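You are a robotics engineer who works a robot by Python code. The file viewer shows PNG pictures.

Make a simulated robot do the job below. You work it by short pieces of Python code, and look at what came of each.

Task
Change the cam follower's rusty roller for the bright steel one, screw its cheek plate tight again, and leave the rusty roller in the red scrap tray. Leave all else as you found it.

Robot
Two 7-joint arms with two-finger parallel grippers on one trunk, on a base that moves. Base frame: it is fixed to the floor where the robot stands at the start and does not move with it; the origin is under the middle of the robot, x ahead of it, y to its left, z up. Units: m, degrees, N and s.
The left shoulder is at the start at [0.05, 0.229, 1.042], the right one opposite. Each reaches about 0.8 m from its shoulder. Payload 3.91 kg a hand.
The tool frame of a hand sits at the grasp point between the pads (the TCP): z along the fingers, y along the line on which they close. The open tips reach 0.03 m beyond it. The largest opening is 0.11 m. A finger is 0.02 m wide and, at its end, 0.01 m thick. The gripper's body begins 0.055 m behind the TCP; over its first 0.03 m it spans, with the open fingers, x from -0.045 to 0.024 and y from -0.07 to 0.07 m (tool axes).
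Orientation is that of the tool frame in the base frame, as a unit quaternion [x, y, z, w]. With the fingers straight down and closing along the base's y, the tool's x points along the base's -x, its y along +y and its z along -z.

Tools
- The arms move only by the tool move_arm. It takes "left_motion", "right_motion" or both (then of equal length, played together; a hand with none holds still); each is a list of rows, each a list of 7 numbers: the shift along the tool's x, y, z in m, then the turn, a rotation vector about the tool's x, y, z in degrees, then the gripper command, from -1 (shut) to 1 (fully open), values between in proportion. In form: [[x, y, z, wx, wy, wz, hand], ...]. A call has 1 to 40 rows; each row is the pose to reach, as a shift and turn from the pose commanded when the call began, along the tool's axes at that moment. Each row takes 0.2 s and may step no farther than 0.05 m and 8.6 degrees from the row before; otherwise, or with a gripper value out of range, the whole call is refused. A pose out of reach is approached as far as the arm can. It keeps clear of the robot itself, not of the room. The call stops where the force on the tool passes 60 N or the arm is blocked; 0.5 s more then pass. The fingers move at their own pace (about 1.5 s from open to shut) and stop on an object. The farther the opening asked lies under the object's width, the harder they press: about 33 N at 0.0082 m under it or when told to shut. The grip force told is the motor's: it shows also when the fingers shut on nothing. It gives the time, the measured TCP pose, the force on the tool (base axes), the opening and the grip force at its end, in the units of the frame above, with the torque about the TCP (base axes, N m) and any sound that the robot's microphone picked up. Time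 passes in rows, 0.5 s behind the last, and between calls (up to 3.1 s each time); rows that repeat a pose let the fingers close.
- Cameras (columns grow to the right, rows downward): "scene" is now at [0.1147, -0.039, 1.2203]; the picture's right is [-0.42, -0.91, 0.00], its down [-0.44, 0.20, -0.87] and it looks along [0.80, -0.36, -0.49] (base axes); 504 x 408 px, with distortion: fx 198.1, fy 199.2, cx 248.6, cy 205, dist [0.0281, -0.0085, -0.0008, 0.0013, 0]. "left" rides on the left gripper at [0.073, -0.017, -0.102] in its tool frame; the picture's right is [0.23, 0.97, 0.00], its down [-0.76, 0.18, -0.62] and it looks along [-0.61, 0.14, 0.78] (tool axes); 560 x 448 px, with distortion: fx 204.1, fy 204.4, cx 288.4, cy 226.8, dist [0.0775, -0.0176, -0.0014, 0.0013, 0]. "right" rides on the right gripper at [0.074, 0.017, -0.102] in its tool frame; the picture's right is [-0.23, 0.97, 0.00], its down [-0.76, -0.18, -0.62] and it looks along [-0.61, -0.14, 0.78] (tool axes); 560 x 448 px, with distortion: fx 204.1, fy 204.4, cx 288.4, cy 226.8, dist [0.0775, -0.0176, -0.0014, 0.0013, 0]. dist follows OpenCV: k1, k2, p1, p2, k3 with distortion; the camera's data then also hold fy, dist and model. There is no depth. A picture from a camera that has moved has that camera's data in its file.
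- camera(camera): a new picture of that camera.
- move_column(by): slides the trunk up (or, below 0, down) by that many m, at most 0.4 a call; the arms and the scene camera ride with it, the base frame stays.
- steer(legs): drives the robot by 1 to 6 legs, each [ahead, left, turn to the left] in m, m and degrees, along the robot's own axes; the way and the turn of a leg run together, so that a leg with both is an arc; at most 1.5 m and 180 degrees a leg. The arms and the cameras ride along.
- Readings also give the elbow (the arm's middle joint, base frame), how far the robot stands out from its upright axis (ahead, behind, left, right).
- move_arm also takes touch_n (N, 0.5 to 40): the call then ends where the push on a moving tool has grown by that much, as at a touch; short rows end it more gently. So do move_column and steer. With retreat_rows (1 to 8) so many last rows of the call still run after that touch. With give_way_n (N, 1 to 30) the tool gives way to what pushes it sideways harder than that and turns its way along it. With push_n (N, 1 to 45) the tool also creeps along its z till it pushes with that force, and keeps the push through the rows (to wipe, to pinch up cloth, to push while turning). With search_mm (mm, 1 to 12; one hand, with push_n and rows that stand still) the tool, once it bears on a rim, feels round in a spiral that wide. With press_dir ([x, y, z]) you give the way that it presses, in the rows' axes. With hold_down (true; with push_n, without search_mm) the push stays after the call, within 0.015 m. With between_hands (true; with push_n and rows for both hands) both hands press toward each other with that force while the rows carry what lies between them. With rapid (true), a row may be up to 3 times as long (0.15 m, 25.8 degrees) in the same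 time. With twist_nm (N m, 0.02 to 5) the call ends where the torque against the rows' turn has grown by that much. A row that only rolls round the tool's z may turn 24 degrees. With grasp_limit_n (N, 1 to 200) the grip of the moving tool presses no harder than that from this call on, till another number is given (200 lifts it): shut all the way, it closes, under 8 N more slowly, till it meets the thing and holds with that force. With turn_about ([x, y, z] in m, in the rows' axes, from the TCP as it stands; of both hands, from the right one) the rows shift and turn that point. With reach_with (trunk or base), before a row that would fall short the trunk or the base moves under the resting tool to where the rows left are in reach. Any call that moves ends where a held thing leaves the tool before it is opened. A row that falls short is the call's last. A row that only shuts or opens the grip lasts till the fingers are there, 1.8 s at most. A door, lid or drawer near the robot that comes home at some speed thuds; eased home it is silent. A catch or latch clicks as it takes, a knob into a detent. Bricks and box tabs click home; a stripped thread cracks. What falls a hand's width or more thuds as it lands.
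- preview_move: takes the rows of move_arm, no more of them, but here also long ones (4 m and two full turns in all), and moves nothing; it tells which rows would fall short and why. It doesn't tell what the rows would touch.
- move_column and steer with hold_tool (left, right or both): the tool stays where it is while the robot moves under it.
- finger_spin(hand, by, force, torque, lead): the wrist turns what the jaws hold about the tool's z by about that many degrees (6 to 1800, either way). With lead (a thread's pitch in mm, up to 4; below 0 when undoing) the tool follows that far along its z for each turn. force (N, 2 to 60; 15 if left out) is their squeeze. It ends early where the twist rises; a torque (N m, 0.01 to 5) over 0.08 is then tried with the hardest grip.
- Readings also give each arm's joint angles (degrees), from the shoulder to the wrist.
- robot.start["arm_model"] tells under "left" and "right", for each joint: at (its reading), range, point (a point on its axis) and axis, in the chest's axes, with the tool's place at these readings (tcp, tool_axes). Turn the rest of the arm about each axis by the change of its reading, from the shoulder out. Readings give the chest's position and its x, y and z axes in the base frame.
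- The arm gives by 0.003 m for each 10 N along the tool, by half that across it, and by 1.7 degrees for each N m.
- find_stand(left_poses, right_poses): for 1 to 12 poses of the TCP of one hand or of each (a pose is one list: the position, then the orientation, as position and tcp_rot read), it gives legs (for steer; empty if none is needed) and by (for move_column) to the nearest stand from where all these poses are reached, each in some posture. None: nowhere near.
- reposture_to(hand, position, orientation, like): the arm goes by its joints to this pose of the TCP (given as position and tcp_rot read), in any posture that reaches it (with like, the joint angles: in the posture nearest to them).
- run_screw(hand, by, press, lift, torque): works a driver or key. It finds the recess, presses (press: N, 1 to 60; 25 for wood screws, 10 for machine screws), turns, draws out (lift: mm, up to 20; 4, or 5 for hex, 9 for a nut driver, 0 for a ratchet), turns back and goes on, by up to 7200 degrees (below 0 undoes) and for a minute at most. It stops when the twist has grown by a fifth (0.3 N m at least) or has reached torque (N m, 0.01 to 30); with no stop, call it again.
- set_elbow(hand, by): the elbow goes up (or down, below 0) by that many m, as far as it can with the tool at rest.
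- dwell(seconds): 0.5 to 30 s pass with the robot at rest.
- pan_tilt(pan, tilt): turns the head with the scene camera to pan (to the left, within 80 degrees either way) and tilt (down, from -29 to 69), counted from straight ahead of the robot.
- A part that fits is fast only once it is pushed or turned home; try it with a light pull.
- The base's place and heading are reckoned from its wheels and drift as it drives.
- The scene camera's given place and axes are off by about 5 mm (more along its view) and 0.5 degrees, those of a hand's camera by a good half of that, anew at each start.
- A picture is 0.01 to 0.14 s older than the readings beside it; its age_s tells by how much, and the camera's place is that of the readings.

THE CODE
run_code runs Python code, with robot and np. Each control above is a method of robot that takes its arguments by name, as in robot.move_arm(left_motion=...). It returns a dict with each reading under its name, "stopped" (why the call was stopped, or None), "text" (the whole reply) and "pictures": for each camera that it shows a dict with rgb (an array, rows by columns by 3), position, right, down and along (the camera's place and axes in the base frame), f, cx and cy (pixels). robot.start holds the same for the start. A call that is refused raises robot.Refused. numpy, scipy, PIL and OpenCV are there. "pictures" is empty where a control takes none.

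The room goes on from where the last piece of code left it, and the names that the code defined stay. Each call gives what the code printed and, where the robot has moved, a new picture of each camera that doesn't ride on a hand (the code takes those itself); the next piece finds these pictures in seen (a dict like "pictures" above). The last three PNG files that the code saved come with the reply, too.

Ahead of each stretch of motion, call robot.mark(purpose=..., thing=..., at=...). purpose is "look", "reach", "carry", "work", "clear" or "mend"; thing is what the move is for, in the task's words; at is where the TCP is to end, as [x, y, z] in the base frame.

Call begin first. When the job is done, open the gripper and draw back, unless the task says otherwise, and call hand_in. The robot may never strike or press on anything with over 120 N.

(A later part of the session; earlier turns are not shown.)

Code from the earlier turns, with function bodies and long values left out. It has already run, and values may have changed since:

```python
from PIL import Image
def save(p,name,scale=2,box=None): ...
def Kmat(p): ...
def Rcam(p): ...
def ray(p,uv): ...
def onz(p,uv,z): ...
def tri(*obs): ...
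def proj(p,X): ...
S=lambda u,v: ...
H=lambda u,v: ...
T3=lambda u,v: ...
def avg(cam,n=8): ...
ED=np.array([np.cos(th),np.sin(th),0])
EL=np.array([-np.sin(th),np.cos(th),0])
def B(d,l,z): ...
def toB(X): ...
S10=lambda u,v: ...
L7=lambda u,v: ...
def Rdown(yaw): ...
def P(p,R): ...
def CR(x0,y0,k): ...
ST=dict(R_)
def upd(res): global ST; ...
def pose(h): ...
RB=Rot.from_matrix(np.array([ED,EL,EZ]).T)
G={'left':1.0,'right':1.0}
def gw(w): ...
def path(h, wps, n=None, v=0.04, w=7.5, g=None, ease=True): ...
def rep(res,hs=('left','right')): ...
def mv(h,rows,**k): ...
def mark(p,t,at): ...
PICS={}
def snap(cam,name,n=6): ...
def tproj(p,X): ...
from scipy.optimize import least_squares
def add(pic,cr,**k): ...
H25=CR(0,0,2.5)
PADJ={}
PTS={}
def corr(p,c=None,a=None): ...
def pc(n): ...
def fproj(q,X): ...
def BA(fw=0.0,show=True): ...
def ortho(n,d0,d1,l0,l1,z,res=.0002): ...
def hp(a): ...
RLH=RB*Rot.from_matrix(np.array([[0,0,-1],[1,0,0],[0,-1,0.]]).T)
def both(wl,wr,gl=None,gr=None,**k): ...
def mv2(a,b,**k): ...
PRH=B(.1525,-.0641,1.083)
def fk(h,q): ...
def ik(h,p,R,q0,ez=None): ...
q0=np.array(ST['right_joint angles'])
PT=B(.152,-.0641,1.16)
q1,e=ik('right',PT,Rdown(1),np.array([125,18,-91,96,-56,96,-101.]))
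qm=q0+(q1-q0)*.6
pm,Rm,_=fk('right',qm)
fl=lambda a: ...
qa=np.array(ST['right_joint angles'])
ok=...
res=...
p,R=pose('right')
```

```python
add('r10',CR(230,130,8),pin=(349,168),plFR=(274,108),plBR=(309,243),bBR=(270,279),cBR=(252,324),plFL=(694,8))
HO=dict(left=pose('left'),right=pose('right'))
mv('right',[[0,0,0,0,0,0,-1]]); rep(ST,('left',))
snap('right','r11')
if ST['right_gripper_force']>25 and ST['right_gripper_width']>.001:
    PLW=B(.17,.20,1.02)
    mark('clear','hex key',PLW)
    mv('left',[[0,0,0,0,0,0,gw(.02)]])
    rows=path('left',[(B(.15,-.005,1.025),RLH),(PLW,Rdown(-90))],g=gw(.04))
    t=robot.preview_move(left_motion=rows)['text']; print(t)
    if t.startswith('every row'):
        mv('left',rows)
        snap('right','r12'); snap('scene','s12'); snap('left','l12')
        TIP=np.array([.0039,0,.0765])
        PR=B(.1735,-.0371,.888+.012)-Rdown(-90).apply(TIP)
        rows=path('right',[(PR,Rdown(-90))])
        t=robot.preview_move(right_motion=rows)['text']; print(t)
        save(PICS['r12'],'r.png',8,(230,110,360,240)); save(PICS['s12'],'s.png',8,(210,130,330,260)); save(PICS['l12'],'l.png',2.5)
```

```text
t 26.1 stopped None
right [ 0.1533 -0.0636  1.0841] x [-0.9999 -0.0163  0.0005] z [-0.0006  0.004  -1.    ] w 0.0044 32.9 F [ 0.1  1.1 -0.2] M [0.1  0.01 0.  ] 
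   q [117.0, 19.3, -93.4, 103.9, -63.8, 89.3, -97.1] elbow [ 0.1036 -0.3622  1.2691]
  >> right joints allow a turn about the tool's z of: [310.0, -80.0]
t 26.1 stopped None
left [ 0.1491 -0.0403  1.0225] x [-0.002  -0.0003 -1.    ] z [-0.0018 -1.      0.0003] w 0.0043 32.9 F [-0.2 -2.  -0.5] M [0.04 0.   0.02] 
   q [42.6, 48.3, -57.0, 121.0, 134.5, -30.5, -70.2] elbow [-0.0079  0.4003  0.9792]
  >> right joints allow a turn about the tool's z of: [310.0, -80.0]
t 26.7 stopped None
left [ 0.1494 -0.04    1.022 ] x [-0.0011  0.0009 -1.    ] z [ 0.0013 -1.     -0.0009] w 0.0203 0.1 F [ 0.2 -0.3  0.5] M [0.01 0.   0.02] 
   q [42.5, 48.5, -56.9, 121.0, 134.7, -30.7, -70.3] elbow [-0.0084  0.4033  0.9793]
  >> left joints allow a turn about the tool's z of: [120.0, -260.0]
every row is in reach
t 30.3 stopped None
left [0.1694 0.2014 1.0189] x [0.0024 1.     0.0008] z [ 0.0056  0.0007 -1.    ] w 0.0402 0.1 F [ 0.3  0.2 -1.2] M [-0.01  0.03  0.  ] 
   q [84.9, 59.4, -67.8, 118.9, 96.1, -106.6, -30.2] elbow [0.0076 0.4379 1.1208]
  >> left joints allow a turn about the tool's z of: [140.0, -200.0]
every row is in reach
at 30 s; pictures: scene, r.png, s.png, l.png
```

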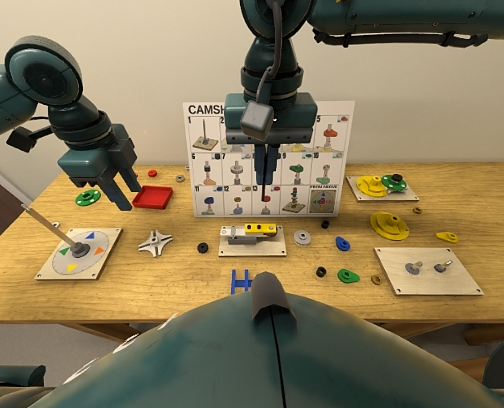

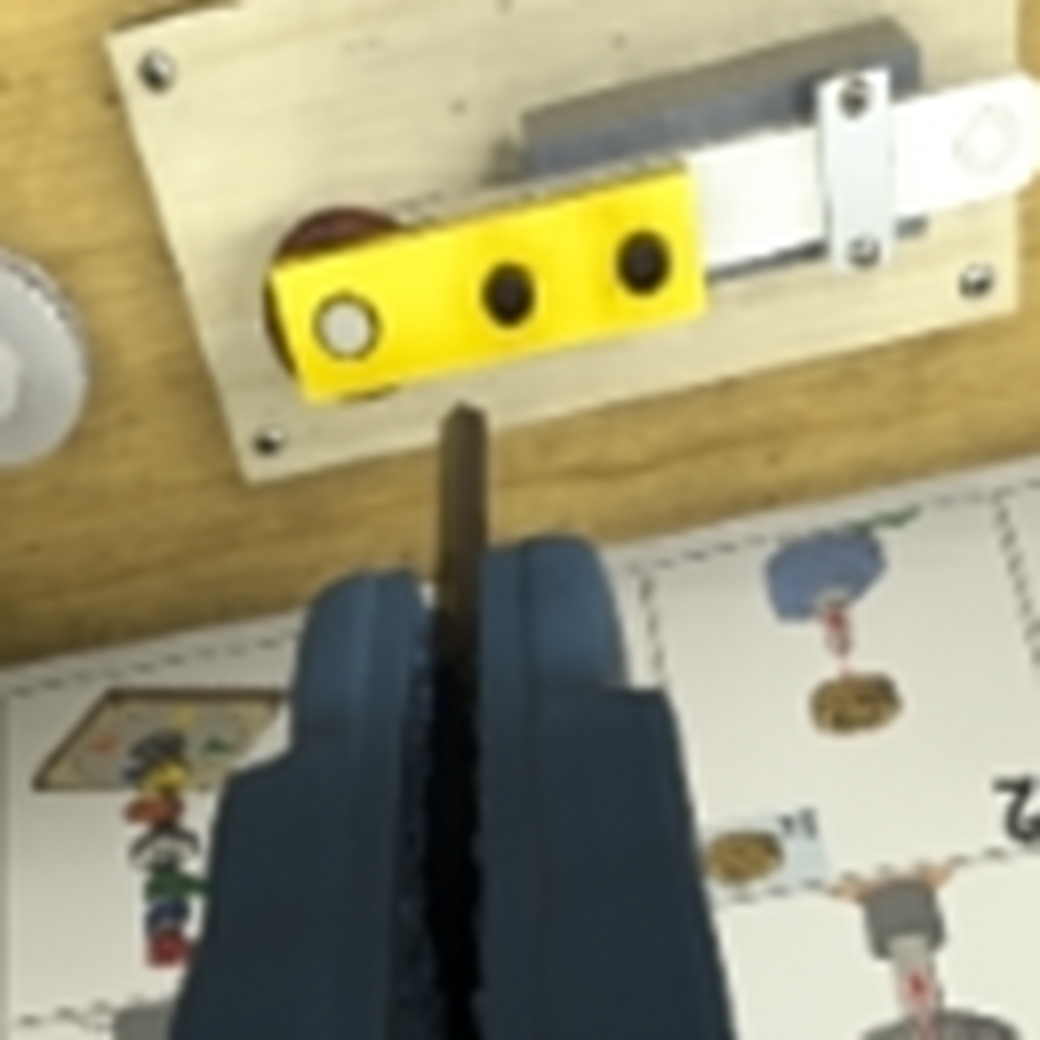

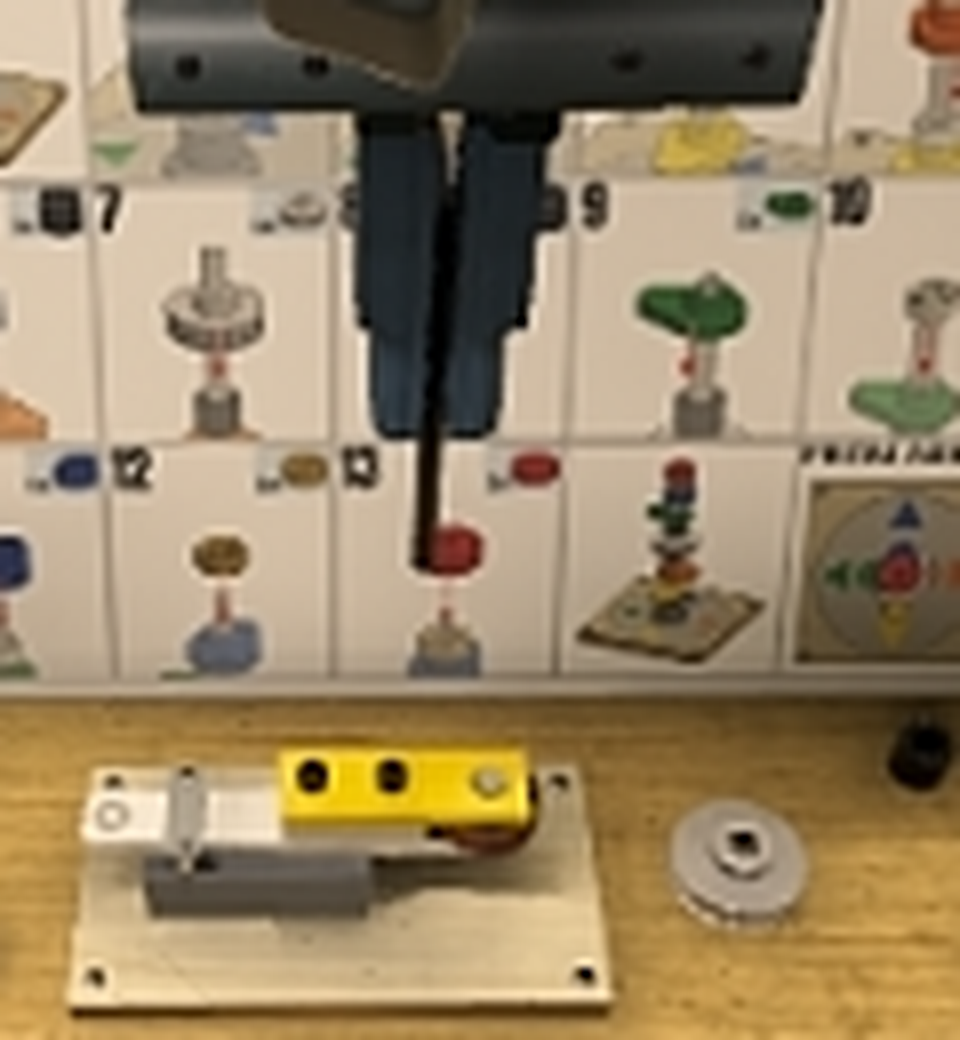

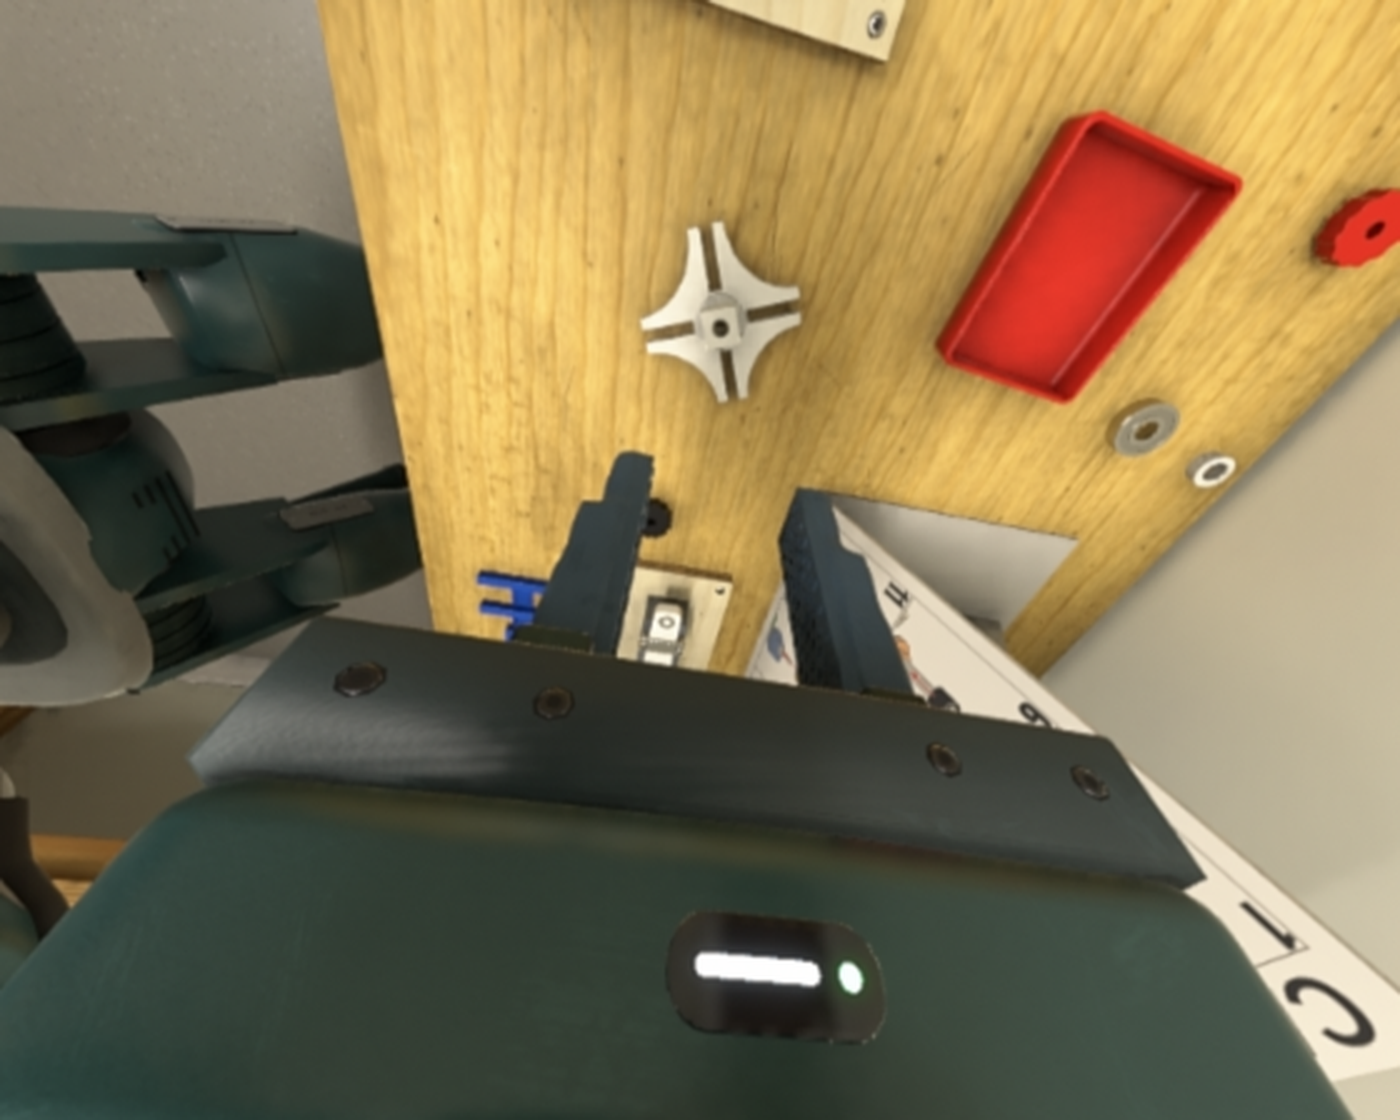

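```python
add('r12',CR(230,110,8),pin=(347,326),plFR=(272,267),plBR=(307,403),bBR=(268,440),cBR=(250,484),plFL=(691,170),plBL=(706,314),scL=(643,264),scR=(509,297),cFR=(107,40),bFR=(156,70),bBL=(977,281),cBL=(1017,308),piv=(986,139),sp2=(619,40),sp3=(459,105),Ktip=(464,413))
add('s12',CR(210,130,8),scL=(311,771),scR=(392,771),pin=(489,780),bBR=(560,781),bFR=(584,975),bFL=(96,977),cFR=(613,1001),cFL=(69,1003),piv=(113,814),Ktip=(424,568))
add('l12',H25,gen=(720,328),piv=(666,622),cBL=(733,581),bBL=(719,590),steel=(1147,430),redk=(1376,229))
add('s2',CR(105,135,14),steel=(946,306),redk=(518,229))
add('r8',H25,redk=(1271,492)); add('l2',H25,redk=(1050,605))
mark('carry','hex key',PR)
mv('right',rows)
snap('right','r13'); snap('scene','s13')
save(PICS['r13'],'r.png',10,(230,100,350,220)); save(PICS['s13'],'s.png',8,(190,140,330,270))
```

```text
t 33.4 stopped None
right [ 0.1732 -0.0412  0.975 ] x [-0.0004  1.     -0.0044] z [-0.0008 -0.0044 -1.    ] w 0.0043 32.5 F [ 0.2  0.1 -0.1] M [-0.    0.01 -0.03] 
   q [117.9, 10.8, -113.3, 102.1, -65.2, 69.2, -9.0] elbow [ 0.111  -0.3174  1.2667]
  >> right joints allow a turn about the tool's z of: [220.0, -170.0]
at 33 s; pictures: scene, r.png, s.png
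```

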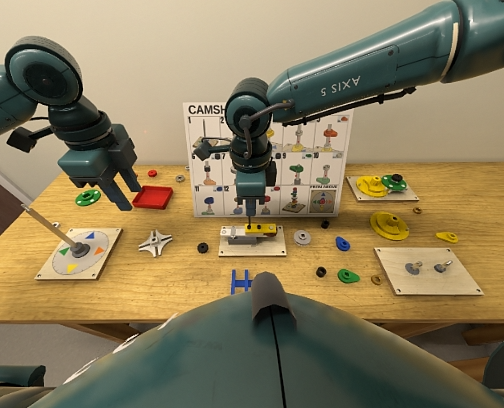

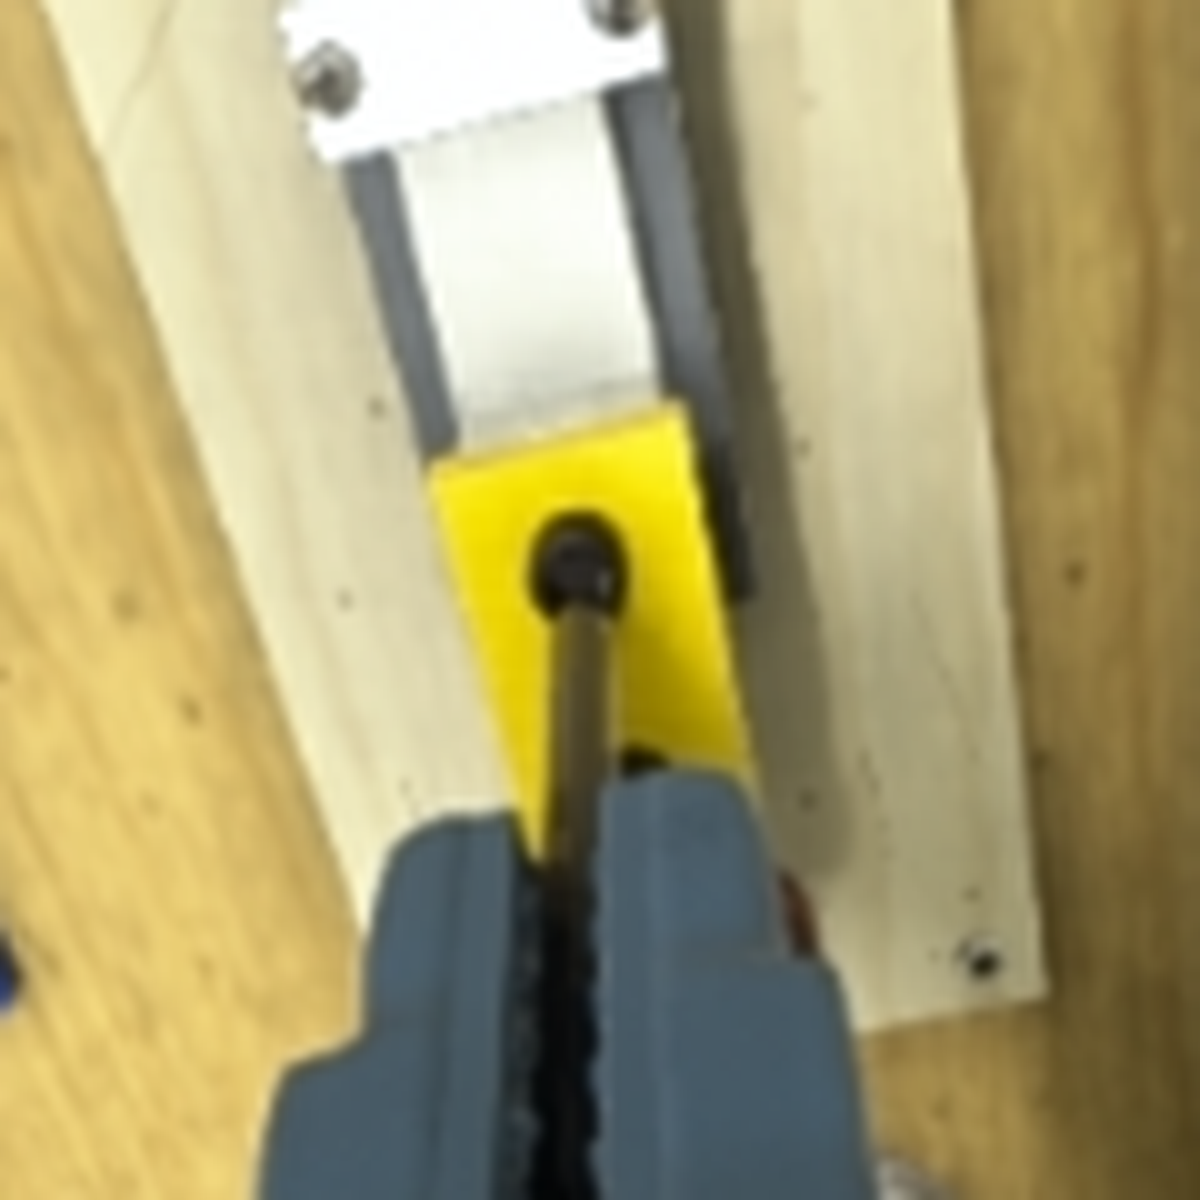

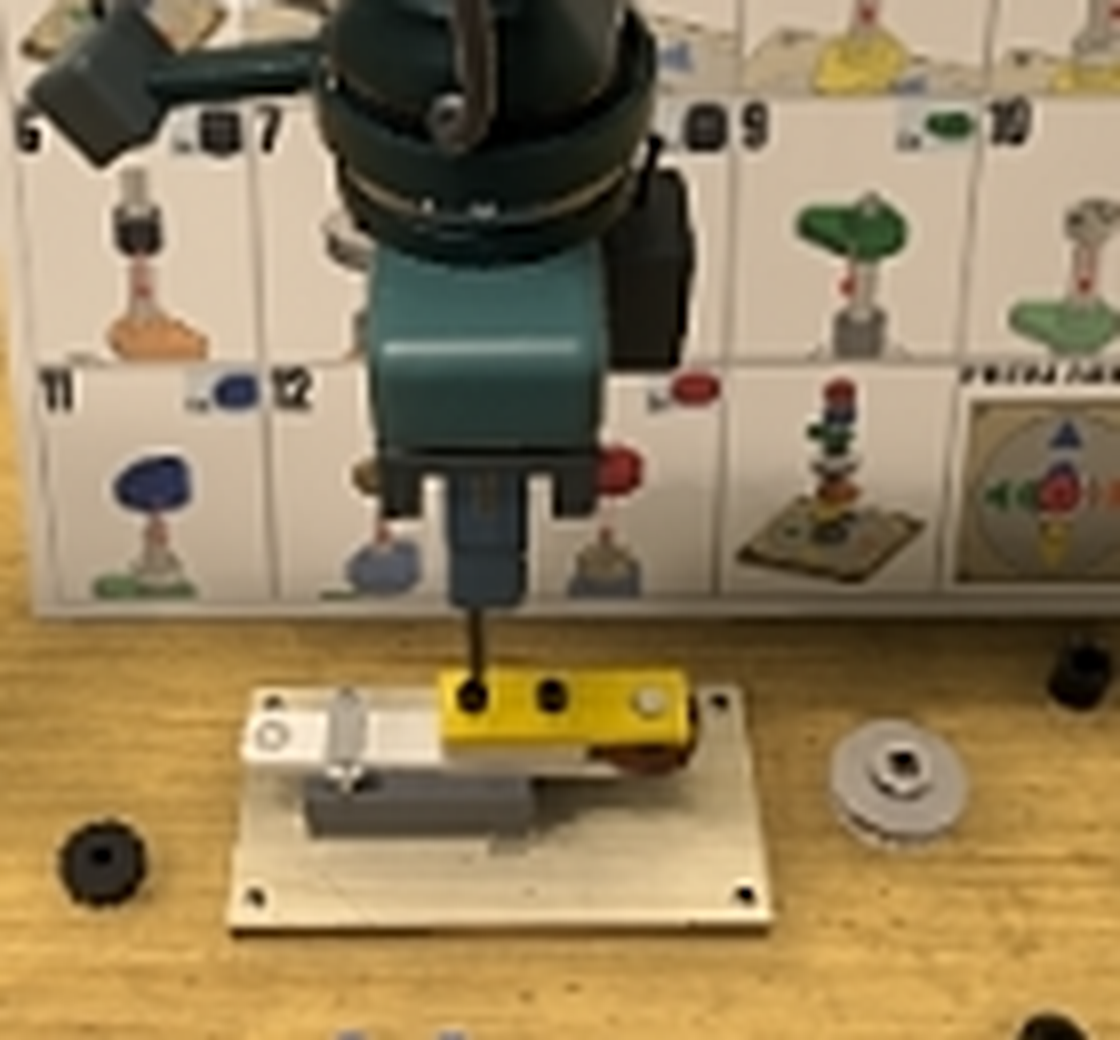

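```python
add('r13',CR(230,100,10),scL=(579,578),plFL=(428,478),plBL=(686,412),bBR=(981,958),cBR=(1049,997),sp2=(377,406),sp1=(345,599),t1=(126,604),t2=(191,710))
add('s13',CR(190,140,8),scR=(552,691),pin=(649,700),bBR=(720,701),bFR=(744,895),bFL=(256,897),piv=(273,734),knob=(102,856))
BA(1.0,show=('scL','scR','pin','h2','cFL','t1','t2','plFL','plBL','plFR','plBR','steel','Ktip'))
p=PICS['r12']; print('tip in tool',p['tR'].inv().apply(PTS['Ktip']-p['tp']))
p,R=pose('right'); print('tip now',toB(p+R.apply(TIP)))
print(proj(pc('s13'),[p+R.apply(TIP),p+R.apply([.0039,0,.05]),PTS['scL']])*8-np.array([189.5,139.5])*8)
print(proj(pc('r13'),[p+R.apply(TIP),PTS['scL'],PTS['scL']+[0,0,.01]])*10-np.array([229.5,99.5])*10)
Image.fromarray(np.vstack([ortho(n,.15,.195,-.115,-.015,toB(PTS['scL'])[2],.0001) for n in ('r12','r13')])).save('o.png')
```

```text
scene [-5.9  1.3 -4.9] [-0.19 -0.65  0.15] sd [0.9 1.3 0.8]
left [ 0.9 -3.3 -0.5] [ 0.14  0.01 -0.11] sd [0.4 0.4 0.6]
right [-1.6  2.8  0.8] [ 0.02  0.22 -0.07] sd [0.4 0.4 0.7]
l12 rms 0.31 []
l2 rms 0.2 []
l3 rms 0.23 [('plBL', array([-0.,  1.]))]
l4 rms 0.19 []
l5 rms 0.16 []
r10 rms 0.24 []
r12 rms 0.2 []
r13 rms 0.17 []
r2 rms 0.18 []
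r8 rms 0.19 []
r9 rms 0.2 []
s12 rms 0.14 []
s13 rms 0.11 []
s2 rms 0.32 [('gdisc', array([-0.1, -1.3]))]
s7 rms 0.2 []
s8 rms 0.21 []
fing [[-0.7, -2.1], [-0.6, -1.4], [-0.3, -0.7], [-1.9, -0.8], [2.7, 1.1], [0.5, 1.0], [-0.1, 1.5], [-1.0, -0.6], [-0.4, 0.3], [-2.2, -1.4], [-2.2, -0.6], [-2.1, 2.0], [0.6, 1.2], [0.8, 3.2]]
scL [ 0.1733 -0.0371  0.8889]
scR [ 0.1735 -0.0613  0.8883]
pin [ 0.1737 -0.0911  0.8841]
plFL [ 0.1611 -0.0273  0.8838]
plFR [ 0.1619 -0.102   0.8825]
plBL [ 0.1852 -0.0269  0.8834]
plBR [ 0.1858 -0.1017  0.884 ]
cFL [0.1278 0.0392 0.8306]
h2 [ 0.0637 -0.089   0.8273]
t1 [ 0.11   -0.0534  0.8187]
t2 [ 0.1133 -0.0684  0.8188]
Ktip [ 0.1491 -0.0642  1.0039]
steel [0.4229 0.2065 0.8299]
tip in tool [ 0.0041 -0.0003  0.0805]
tip now [ 0.1731 -0.0376  0.8985]
[[473.5031 672.454 ]
 [472.1757 616.6566]
 [472.1807 691.0142]]
[[581.1779 620.4613]
 [581.9448 574.5087]
 [582.0026 616.2951]]
at 33 s; pictures: o.png
```

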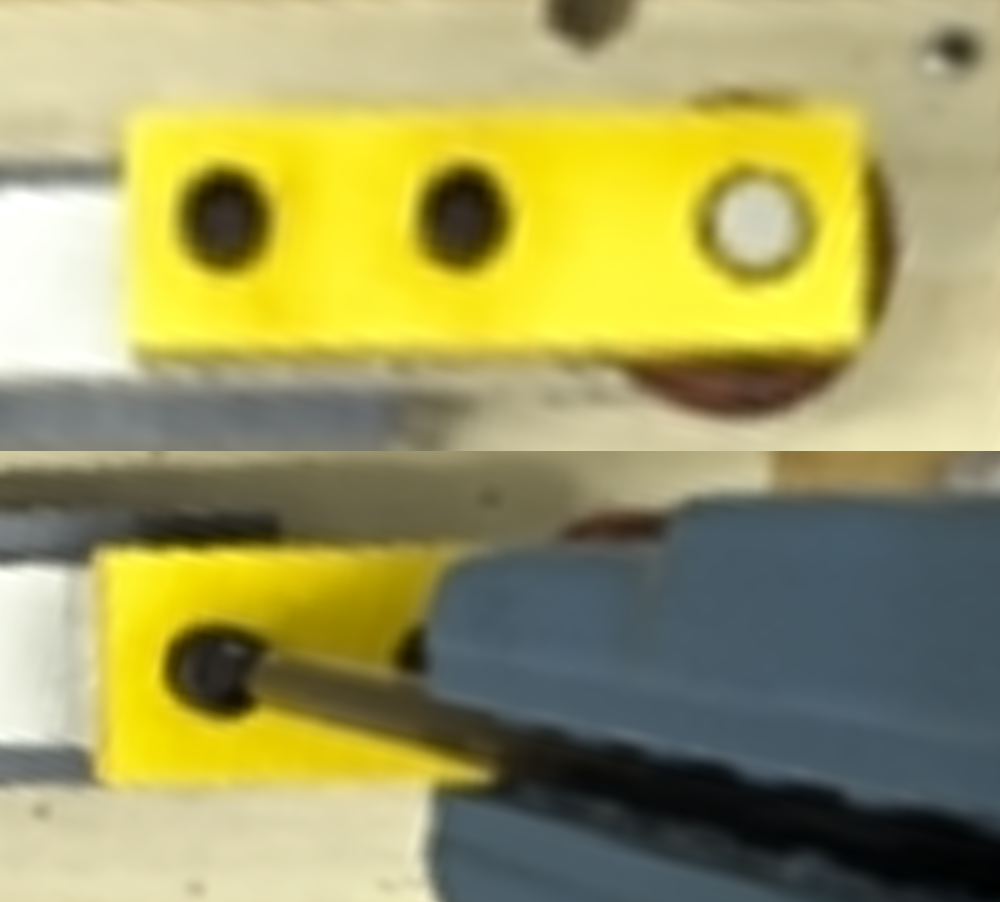

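```python
mark('work','cheek plate screw',pose('right')[0]-[0,0,.011])
res=upd(robot.run_screw(hand='right',by=-1080,press=10,lift=5)); rep(res,('right',))
p,R=pose('right'); print('tip now',toB(p+R.apply(TIP)))
snap('right','r14'); snap('scene','s14')
save(PICS['r14'],'r.png',9,(230,100,350,220)); save(PICS['s14'],'s.png',8,(190,140,330,270))
```

```text
t 98.6 stopped None
right [ 0.1732 -0.0384  0.9715] x [-0.6843 -0.728  -0.0421] z [ 0.0329  0.0268 -0.9991] w 0.0043 33.4 F [ 0.   0.  -0.5] M [0.02 0.04 0.  ] 
   q [99.0, 15.6, -93.3, 103.8, -83.6, 85.6, -138.8] elbow [ 0.1375 -0.3415  1.1738]
  >> turned: -765.0
tip now [ 0.173  -0.0392  0.8949]
at 99 s; pictures: scene, r.png, s.png
```

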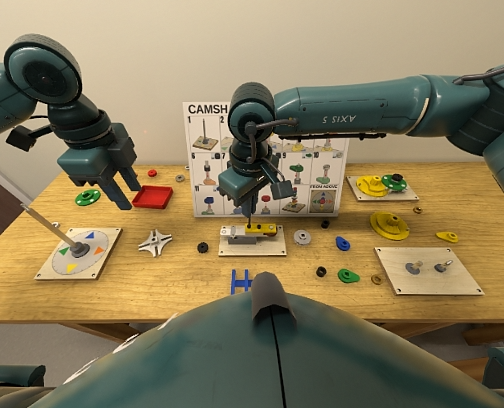

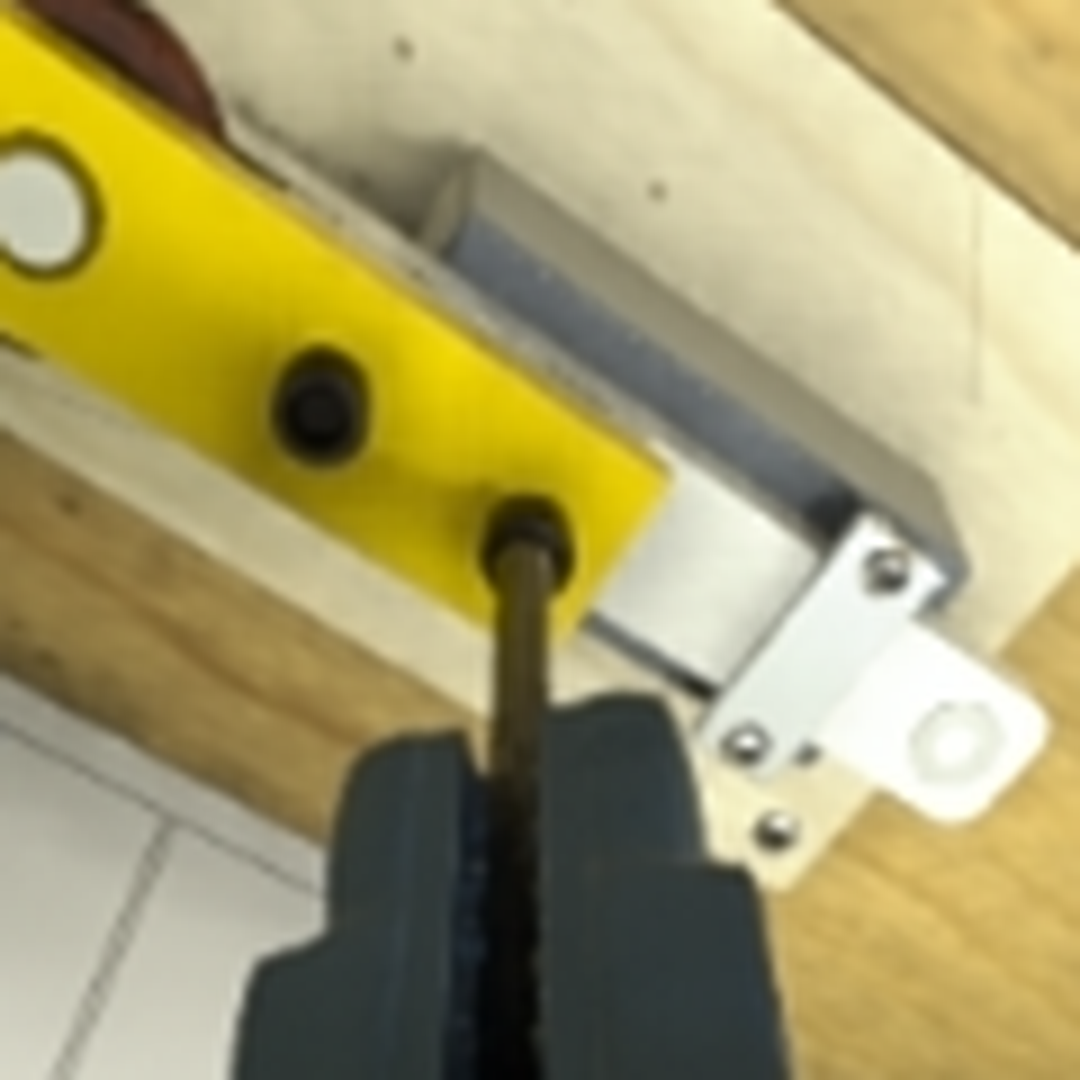

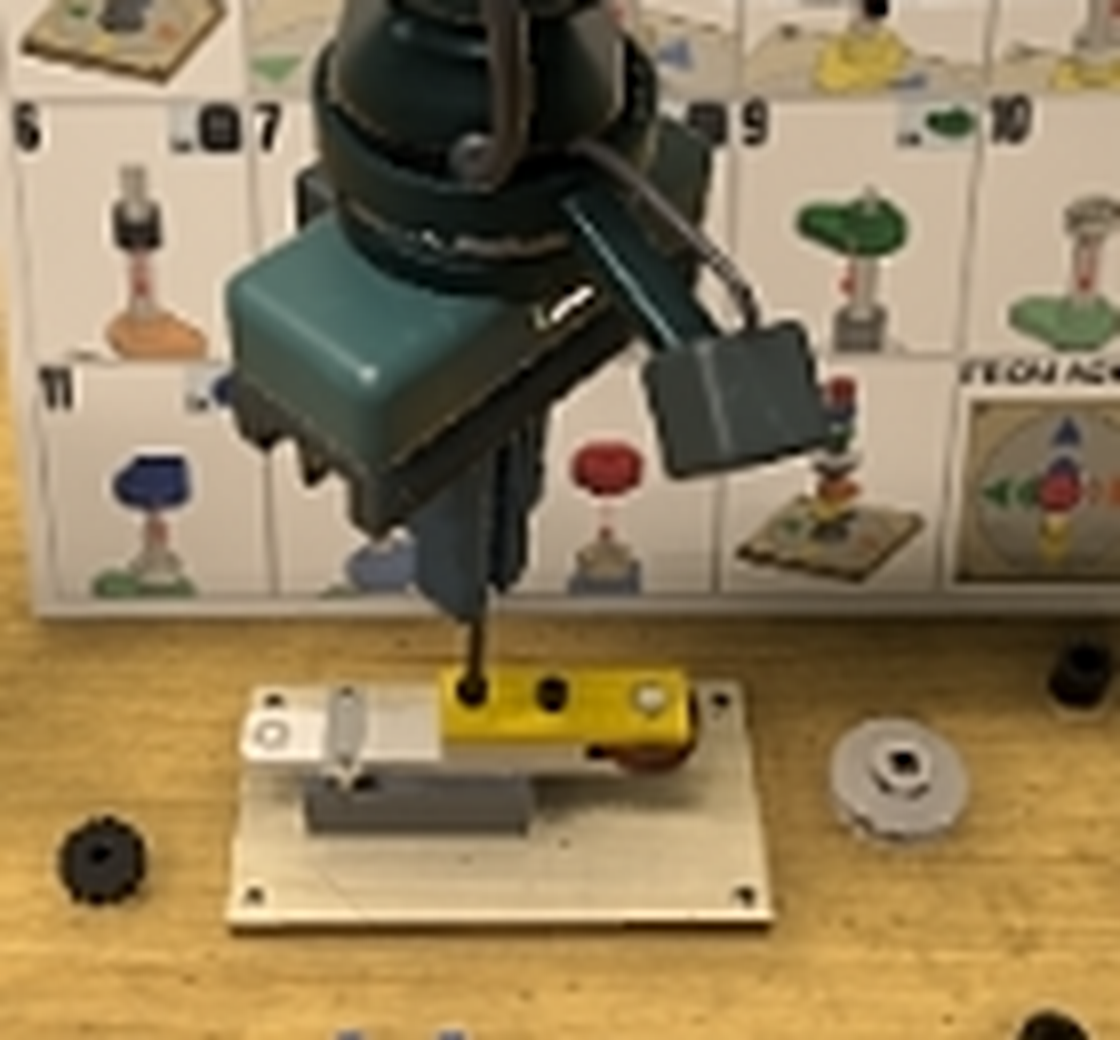

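```python
def reg(n,cr,**k):
    # register one picture against known landmarks
    ns=list(k); uv=np.array([cr(*k[a]) for a in ns]); X=np.array([PTS[a] for a in ns]); sp=np.r_[[.0005]*3,[.002]*3]
    so=least_squares(lambda a:np.r_[(fproj(corr(PICS[n],a=a),X)-uv).ravel()/.25,a/sp],np.zeros(6),x_scale=1e-3); PADJ[n]=so.x
    print('reg',n,(so.x*1e3).round(2),(so.fun[:-6]*.25).round(2))
reg('r14',CR(230,100,9),pin=(38,207),scR=(319,414),plFL=(669,485),piv=(955,744),sp3=(403,47),sp2=(657,190),bBL=(777,830))
from PIL import ImageDraw
def circ(c,r,n=48): a=np.linspace(0,2*np.pi,n); return np.array(c)+r*(np.outer(np.cos(a),ED)+np.outer(np.sin(a),EL))
def over(n,box,k,curves,name,gamma=1):
    q=pc(n); a=(255*(q['rgb']/255.)**gamma).astype(np.uint8); im=Image.fromarray(a).crop(box); im=im.resize((im.width*k,im.height*k),Image.BICUBIC); d=ImageDraw.Draw(im)
    for X,col in curves:
        uv=(fproj(q,X)-np.array(box[:2])+.5)*k
        if len(uv)==1: d.ellipse([*(uv[0]-3),*(uv[0]+3)],fill=col)
        else: d.line([tuple(x) for x in uv],fill=col,width=1)
    if name: im.save(name)
    return im
def head(n,h,col,r=.0045): return [(circ(PTS[n]+[0,0,h],r),col),(circ(PTS[n]+[0,0,h-.005],r),col)]
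over('r14',(250,125,310,180),20,head('scL',0,'red')+head('scR',0,'red')+head('scL',.0017,'cyan'),'o.png',.6)
```

```text
reg r14 [ 0.94 -0.77 -0.03 -0.47  0.9   1.53] [-0.08 -0.05  0.12 -0.28  0.58 -0.44 -0.17 -0.04 -0.04  0.22 -0.08  0.36 -0.25  0.2 ]
at 99 s; pictures: o.png
```

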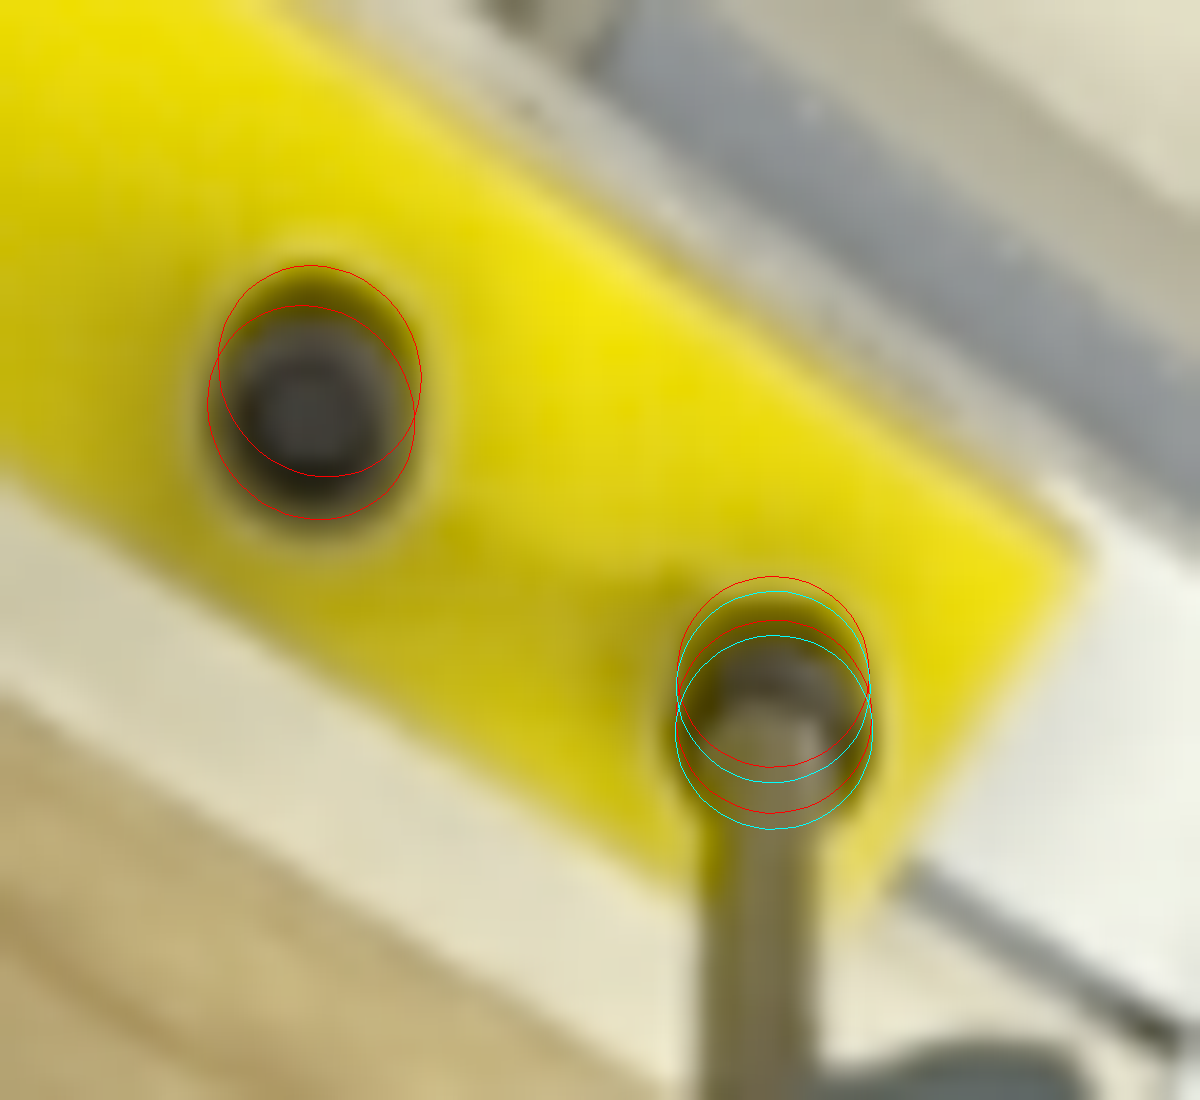

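```python
TIP=np.array([.0032,0,.0775])
PR=PTS['scR']+[0,0,.008]-Rdown(-90).apply(TIP)
p,R=pose('right')
mark('reach','cheek plate screw',PR)
mv('right',path('right',[(PTS['scL']+[0,0,.012]-.004*EL-Rdown(10).apply(TIP),Rdown(10)),(PR,Rdown(-90))]))
p,R=pose('right'); print('tip now',toB(p+R.apply(TIP)))
snap('right','r15'); snap('scene','s15')
over('r15',(250,110,320,190),14,head('scL',0,'red')+head('scR',0,'red')+head('scL',.0017,'cyan')+[([PTS['scR']+[0,0,.008]],'lime')],'o.png',.6)
save(PICS['s15'],'s.png',8,(190,140,330,270))
```

```text
t 103.0 stopped None
right [ 0.1746 -0.0623  0.974 ] x [-0.0004  1.     -0.0016] z [-0.0012 -0.0016 -1.    ] w 0.0043 32.7 F [-0.5  0.6  0.7] M [-0.01  0.02  0.  ] 
   q [96.6, 19.3, -89.5, 105.1, -83.3, 91.0, -4.1] elbow [ 0.1322 -0.3609  1.1581]
  >> right joints allow a turn about the tool's z of: [180.0, -160.0]
tip now [ 0.1745 -0.0593  0.8965]
at 103 s; pictures: scene, o.png, s.png
```

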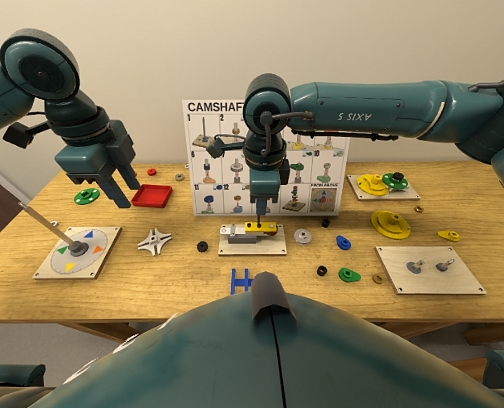

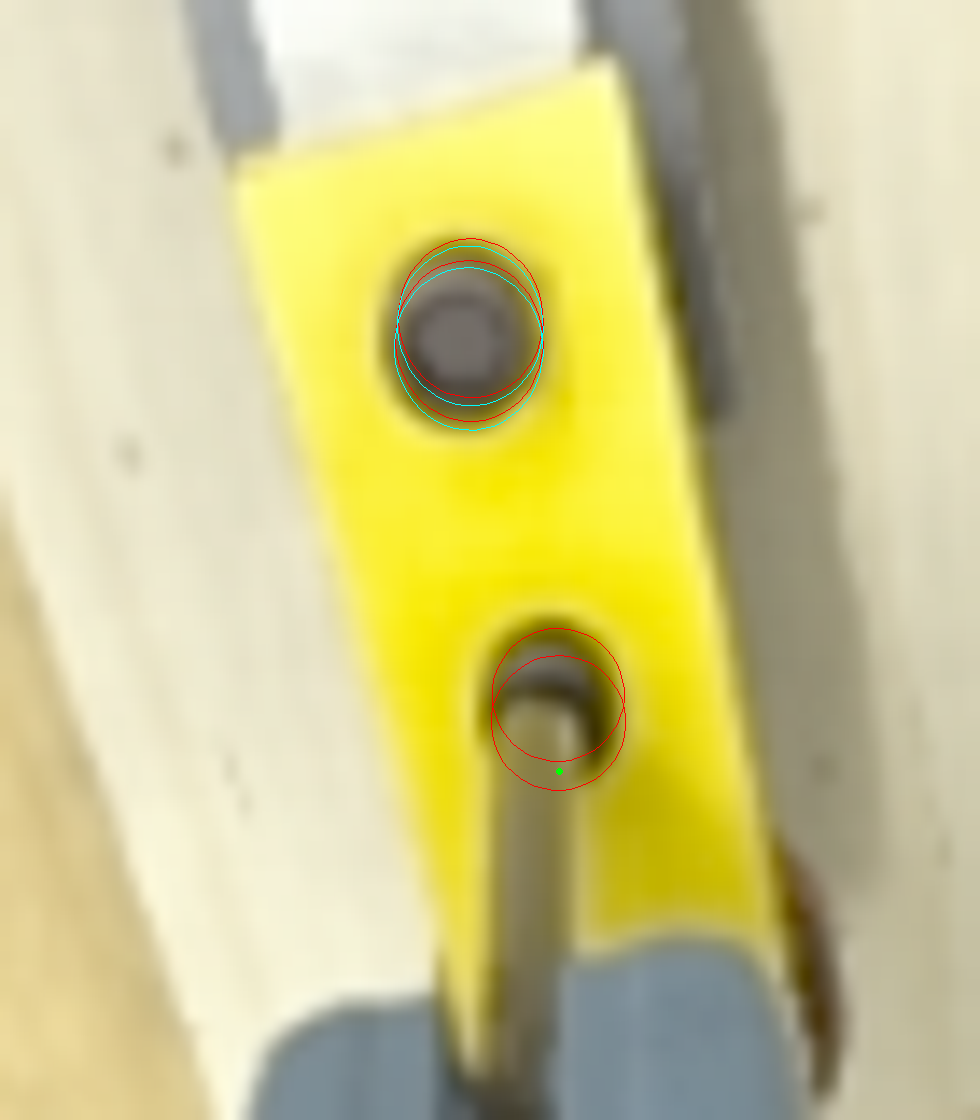

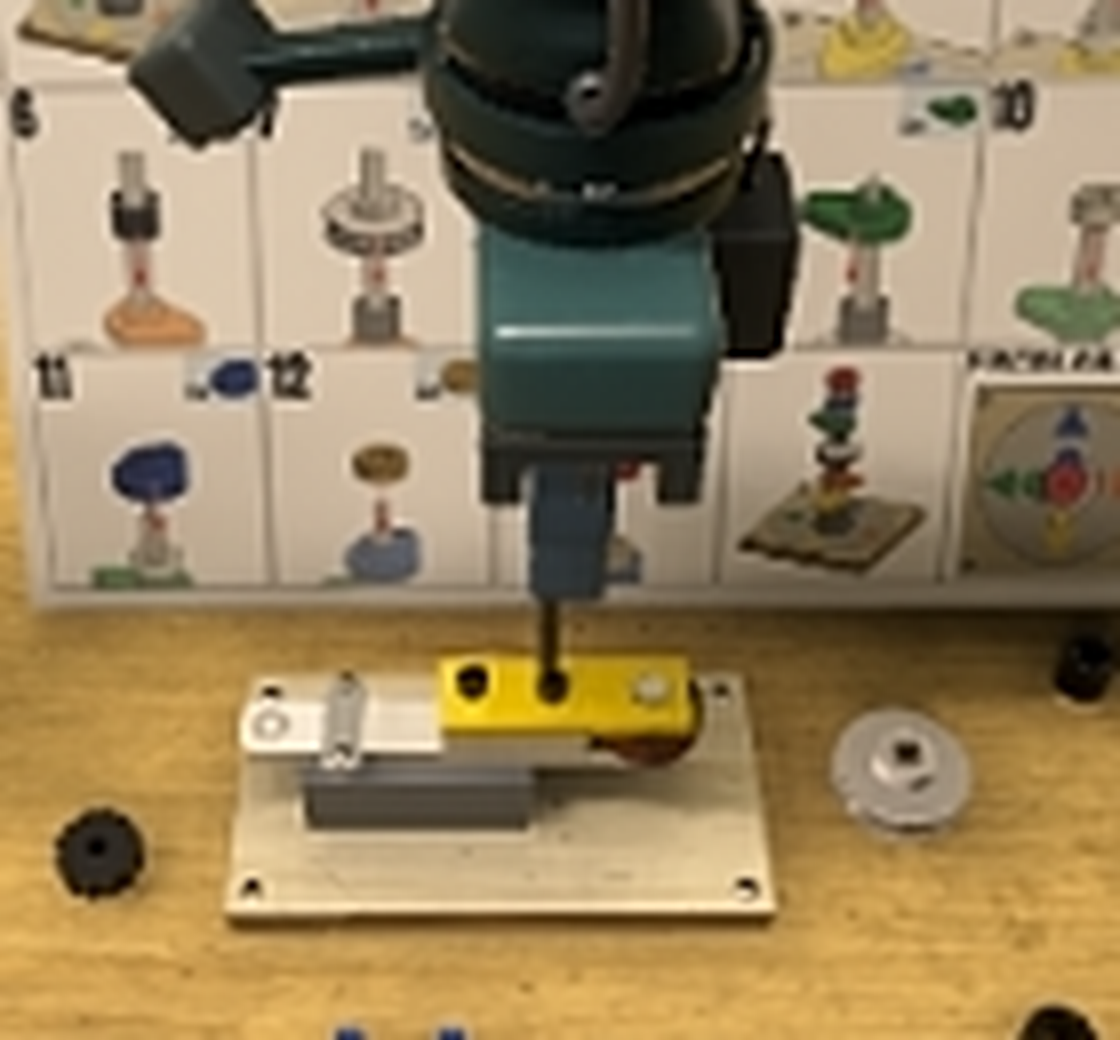

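```python
def shift(h,db,g=None,n=1):
    p,R=pose(h); v=R.inv().apply(RB.apply(db)); return [[*fl(v*(i+1)/n),0,0,0,G[h] if g is None else g] for i in range(n)]
mv('right',shift('right',[.0005,-.0017,-.001]))
mark('work','cheek plate screw',pose('right')[0]-[0,0,.009])
res=upd(robot.run_screw(hand='right',by=-360,press=10,lift=5)); rep(res,('right',)); print(res['chest position'])
p,R=pose('right'); print('tip now',toB(p+R.apply(TIP)))
snap('right','r16'); snap('scene','s16')
over('r16',(235,105,345,205),11,head('scL',0,'red')+head('scR',0,'red')+head('scL',.002,'cyan'),'o.png',.6)
save(PICS['s16'],'s.png',8,(190,140,330,270))
```

```text
t 103.4 stopped None
right [ 0.1732 -0.0654  0.9713] x [-0.0032  1.     -0.0016] z [-0.0012 -0.0016 -1.    ] w 0.0043 33.3 F [-0.7  0.   0.2] M [ 0.02  0.01 -0.04] 
   q [96.4, 19.5, -89.6, 105.3, -83.4, 90.9, -4.3] elbow [ 0.1292 -0.3604  1.1558]
  >> right joints allow a turn about the tool's z of: [180.0, -160.0]
t 134.6 stopped None
right [ 0.1742 -0.0626  0.9642] x [-0.2321  0.9715 -0.0481] z [ 0.0119 -0.0466 -0.9988] w 0.0043 32.5 F [-1.8  0.6  0. ] M [0.04 0.   0.02] 
   q [94.2, 17.5, -88.5, 104.4, -86.3, 94.3, -16.2] elbow [ 0.1361 -0.3512  1.1443]
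  >> turned: -359.0
[0.3106, -0.1715, 1.1226]
tip now [ 0.1744 -0.0631  0.8866]
at 135 s; pictures: scene, o.png, s.png
```

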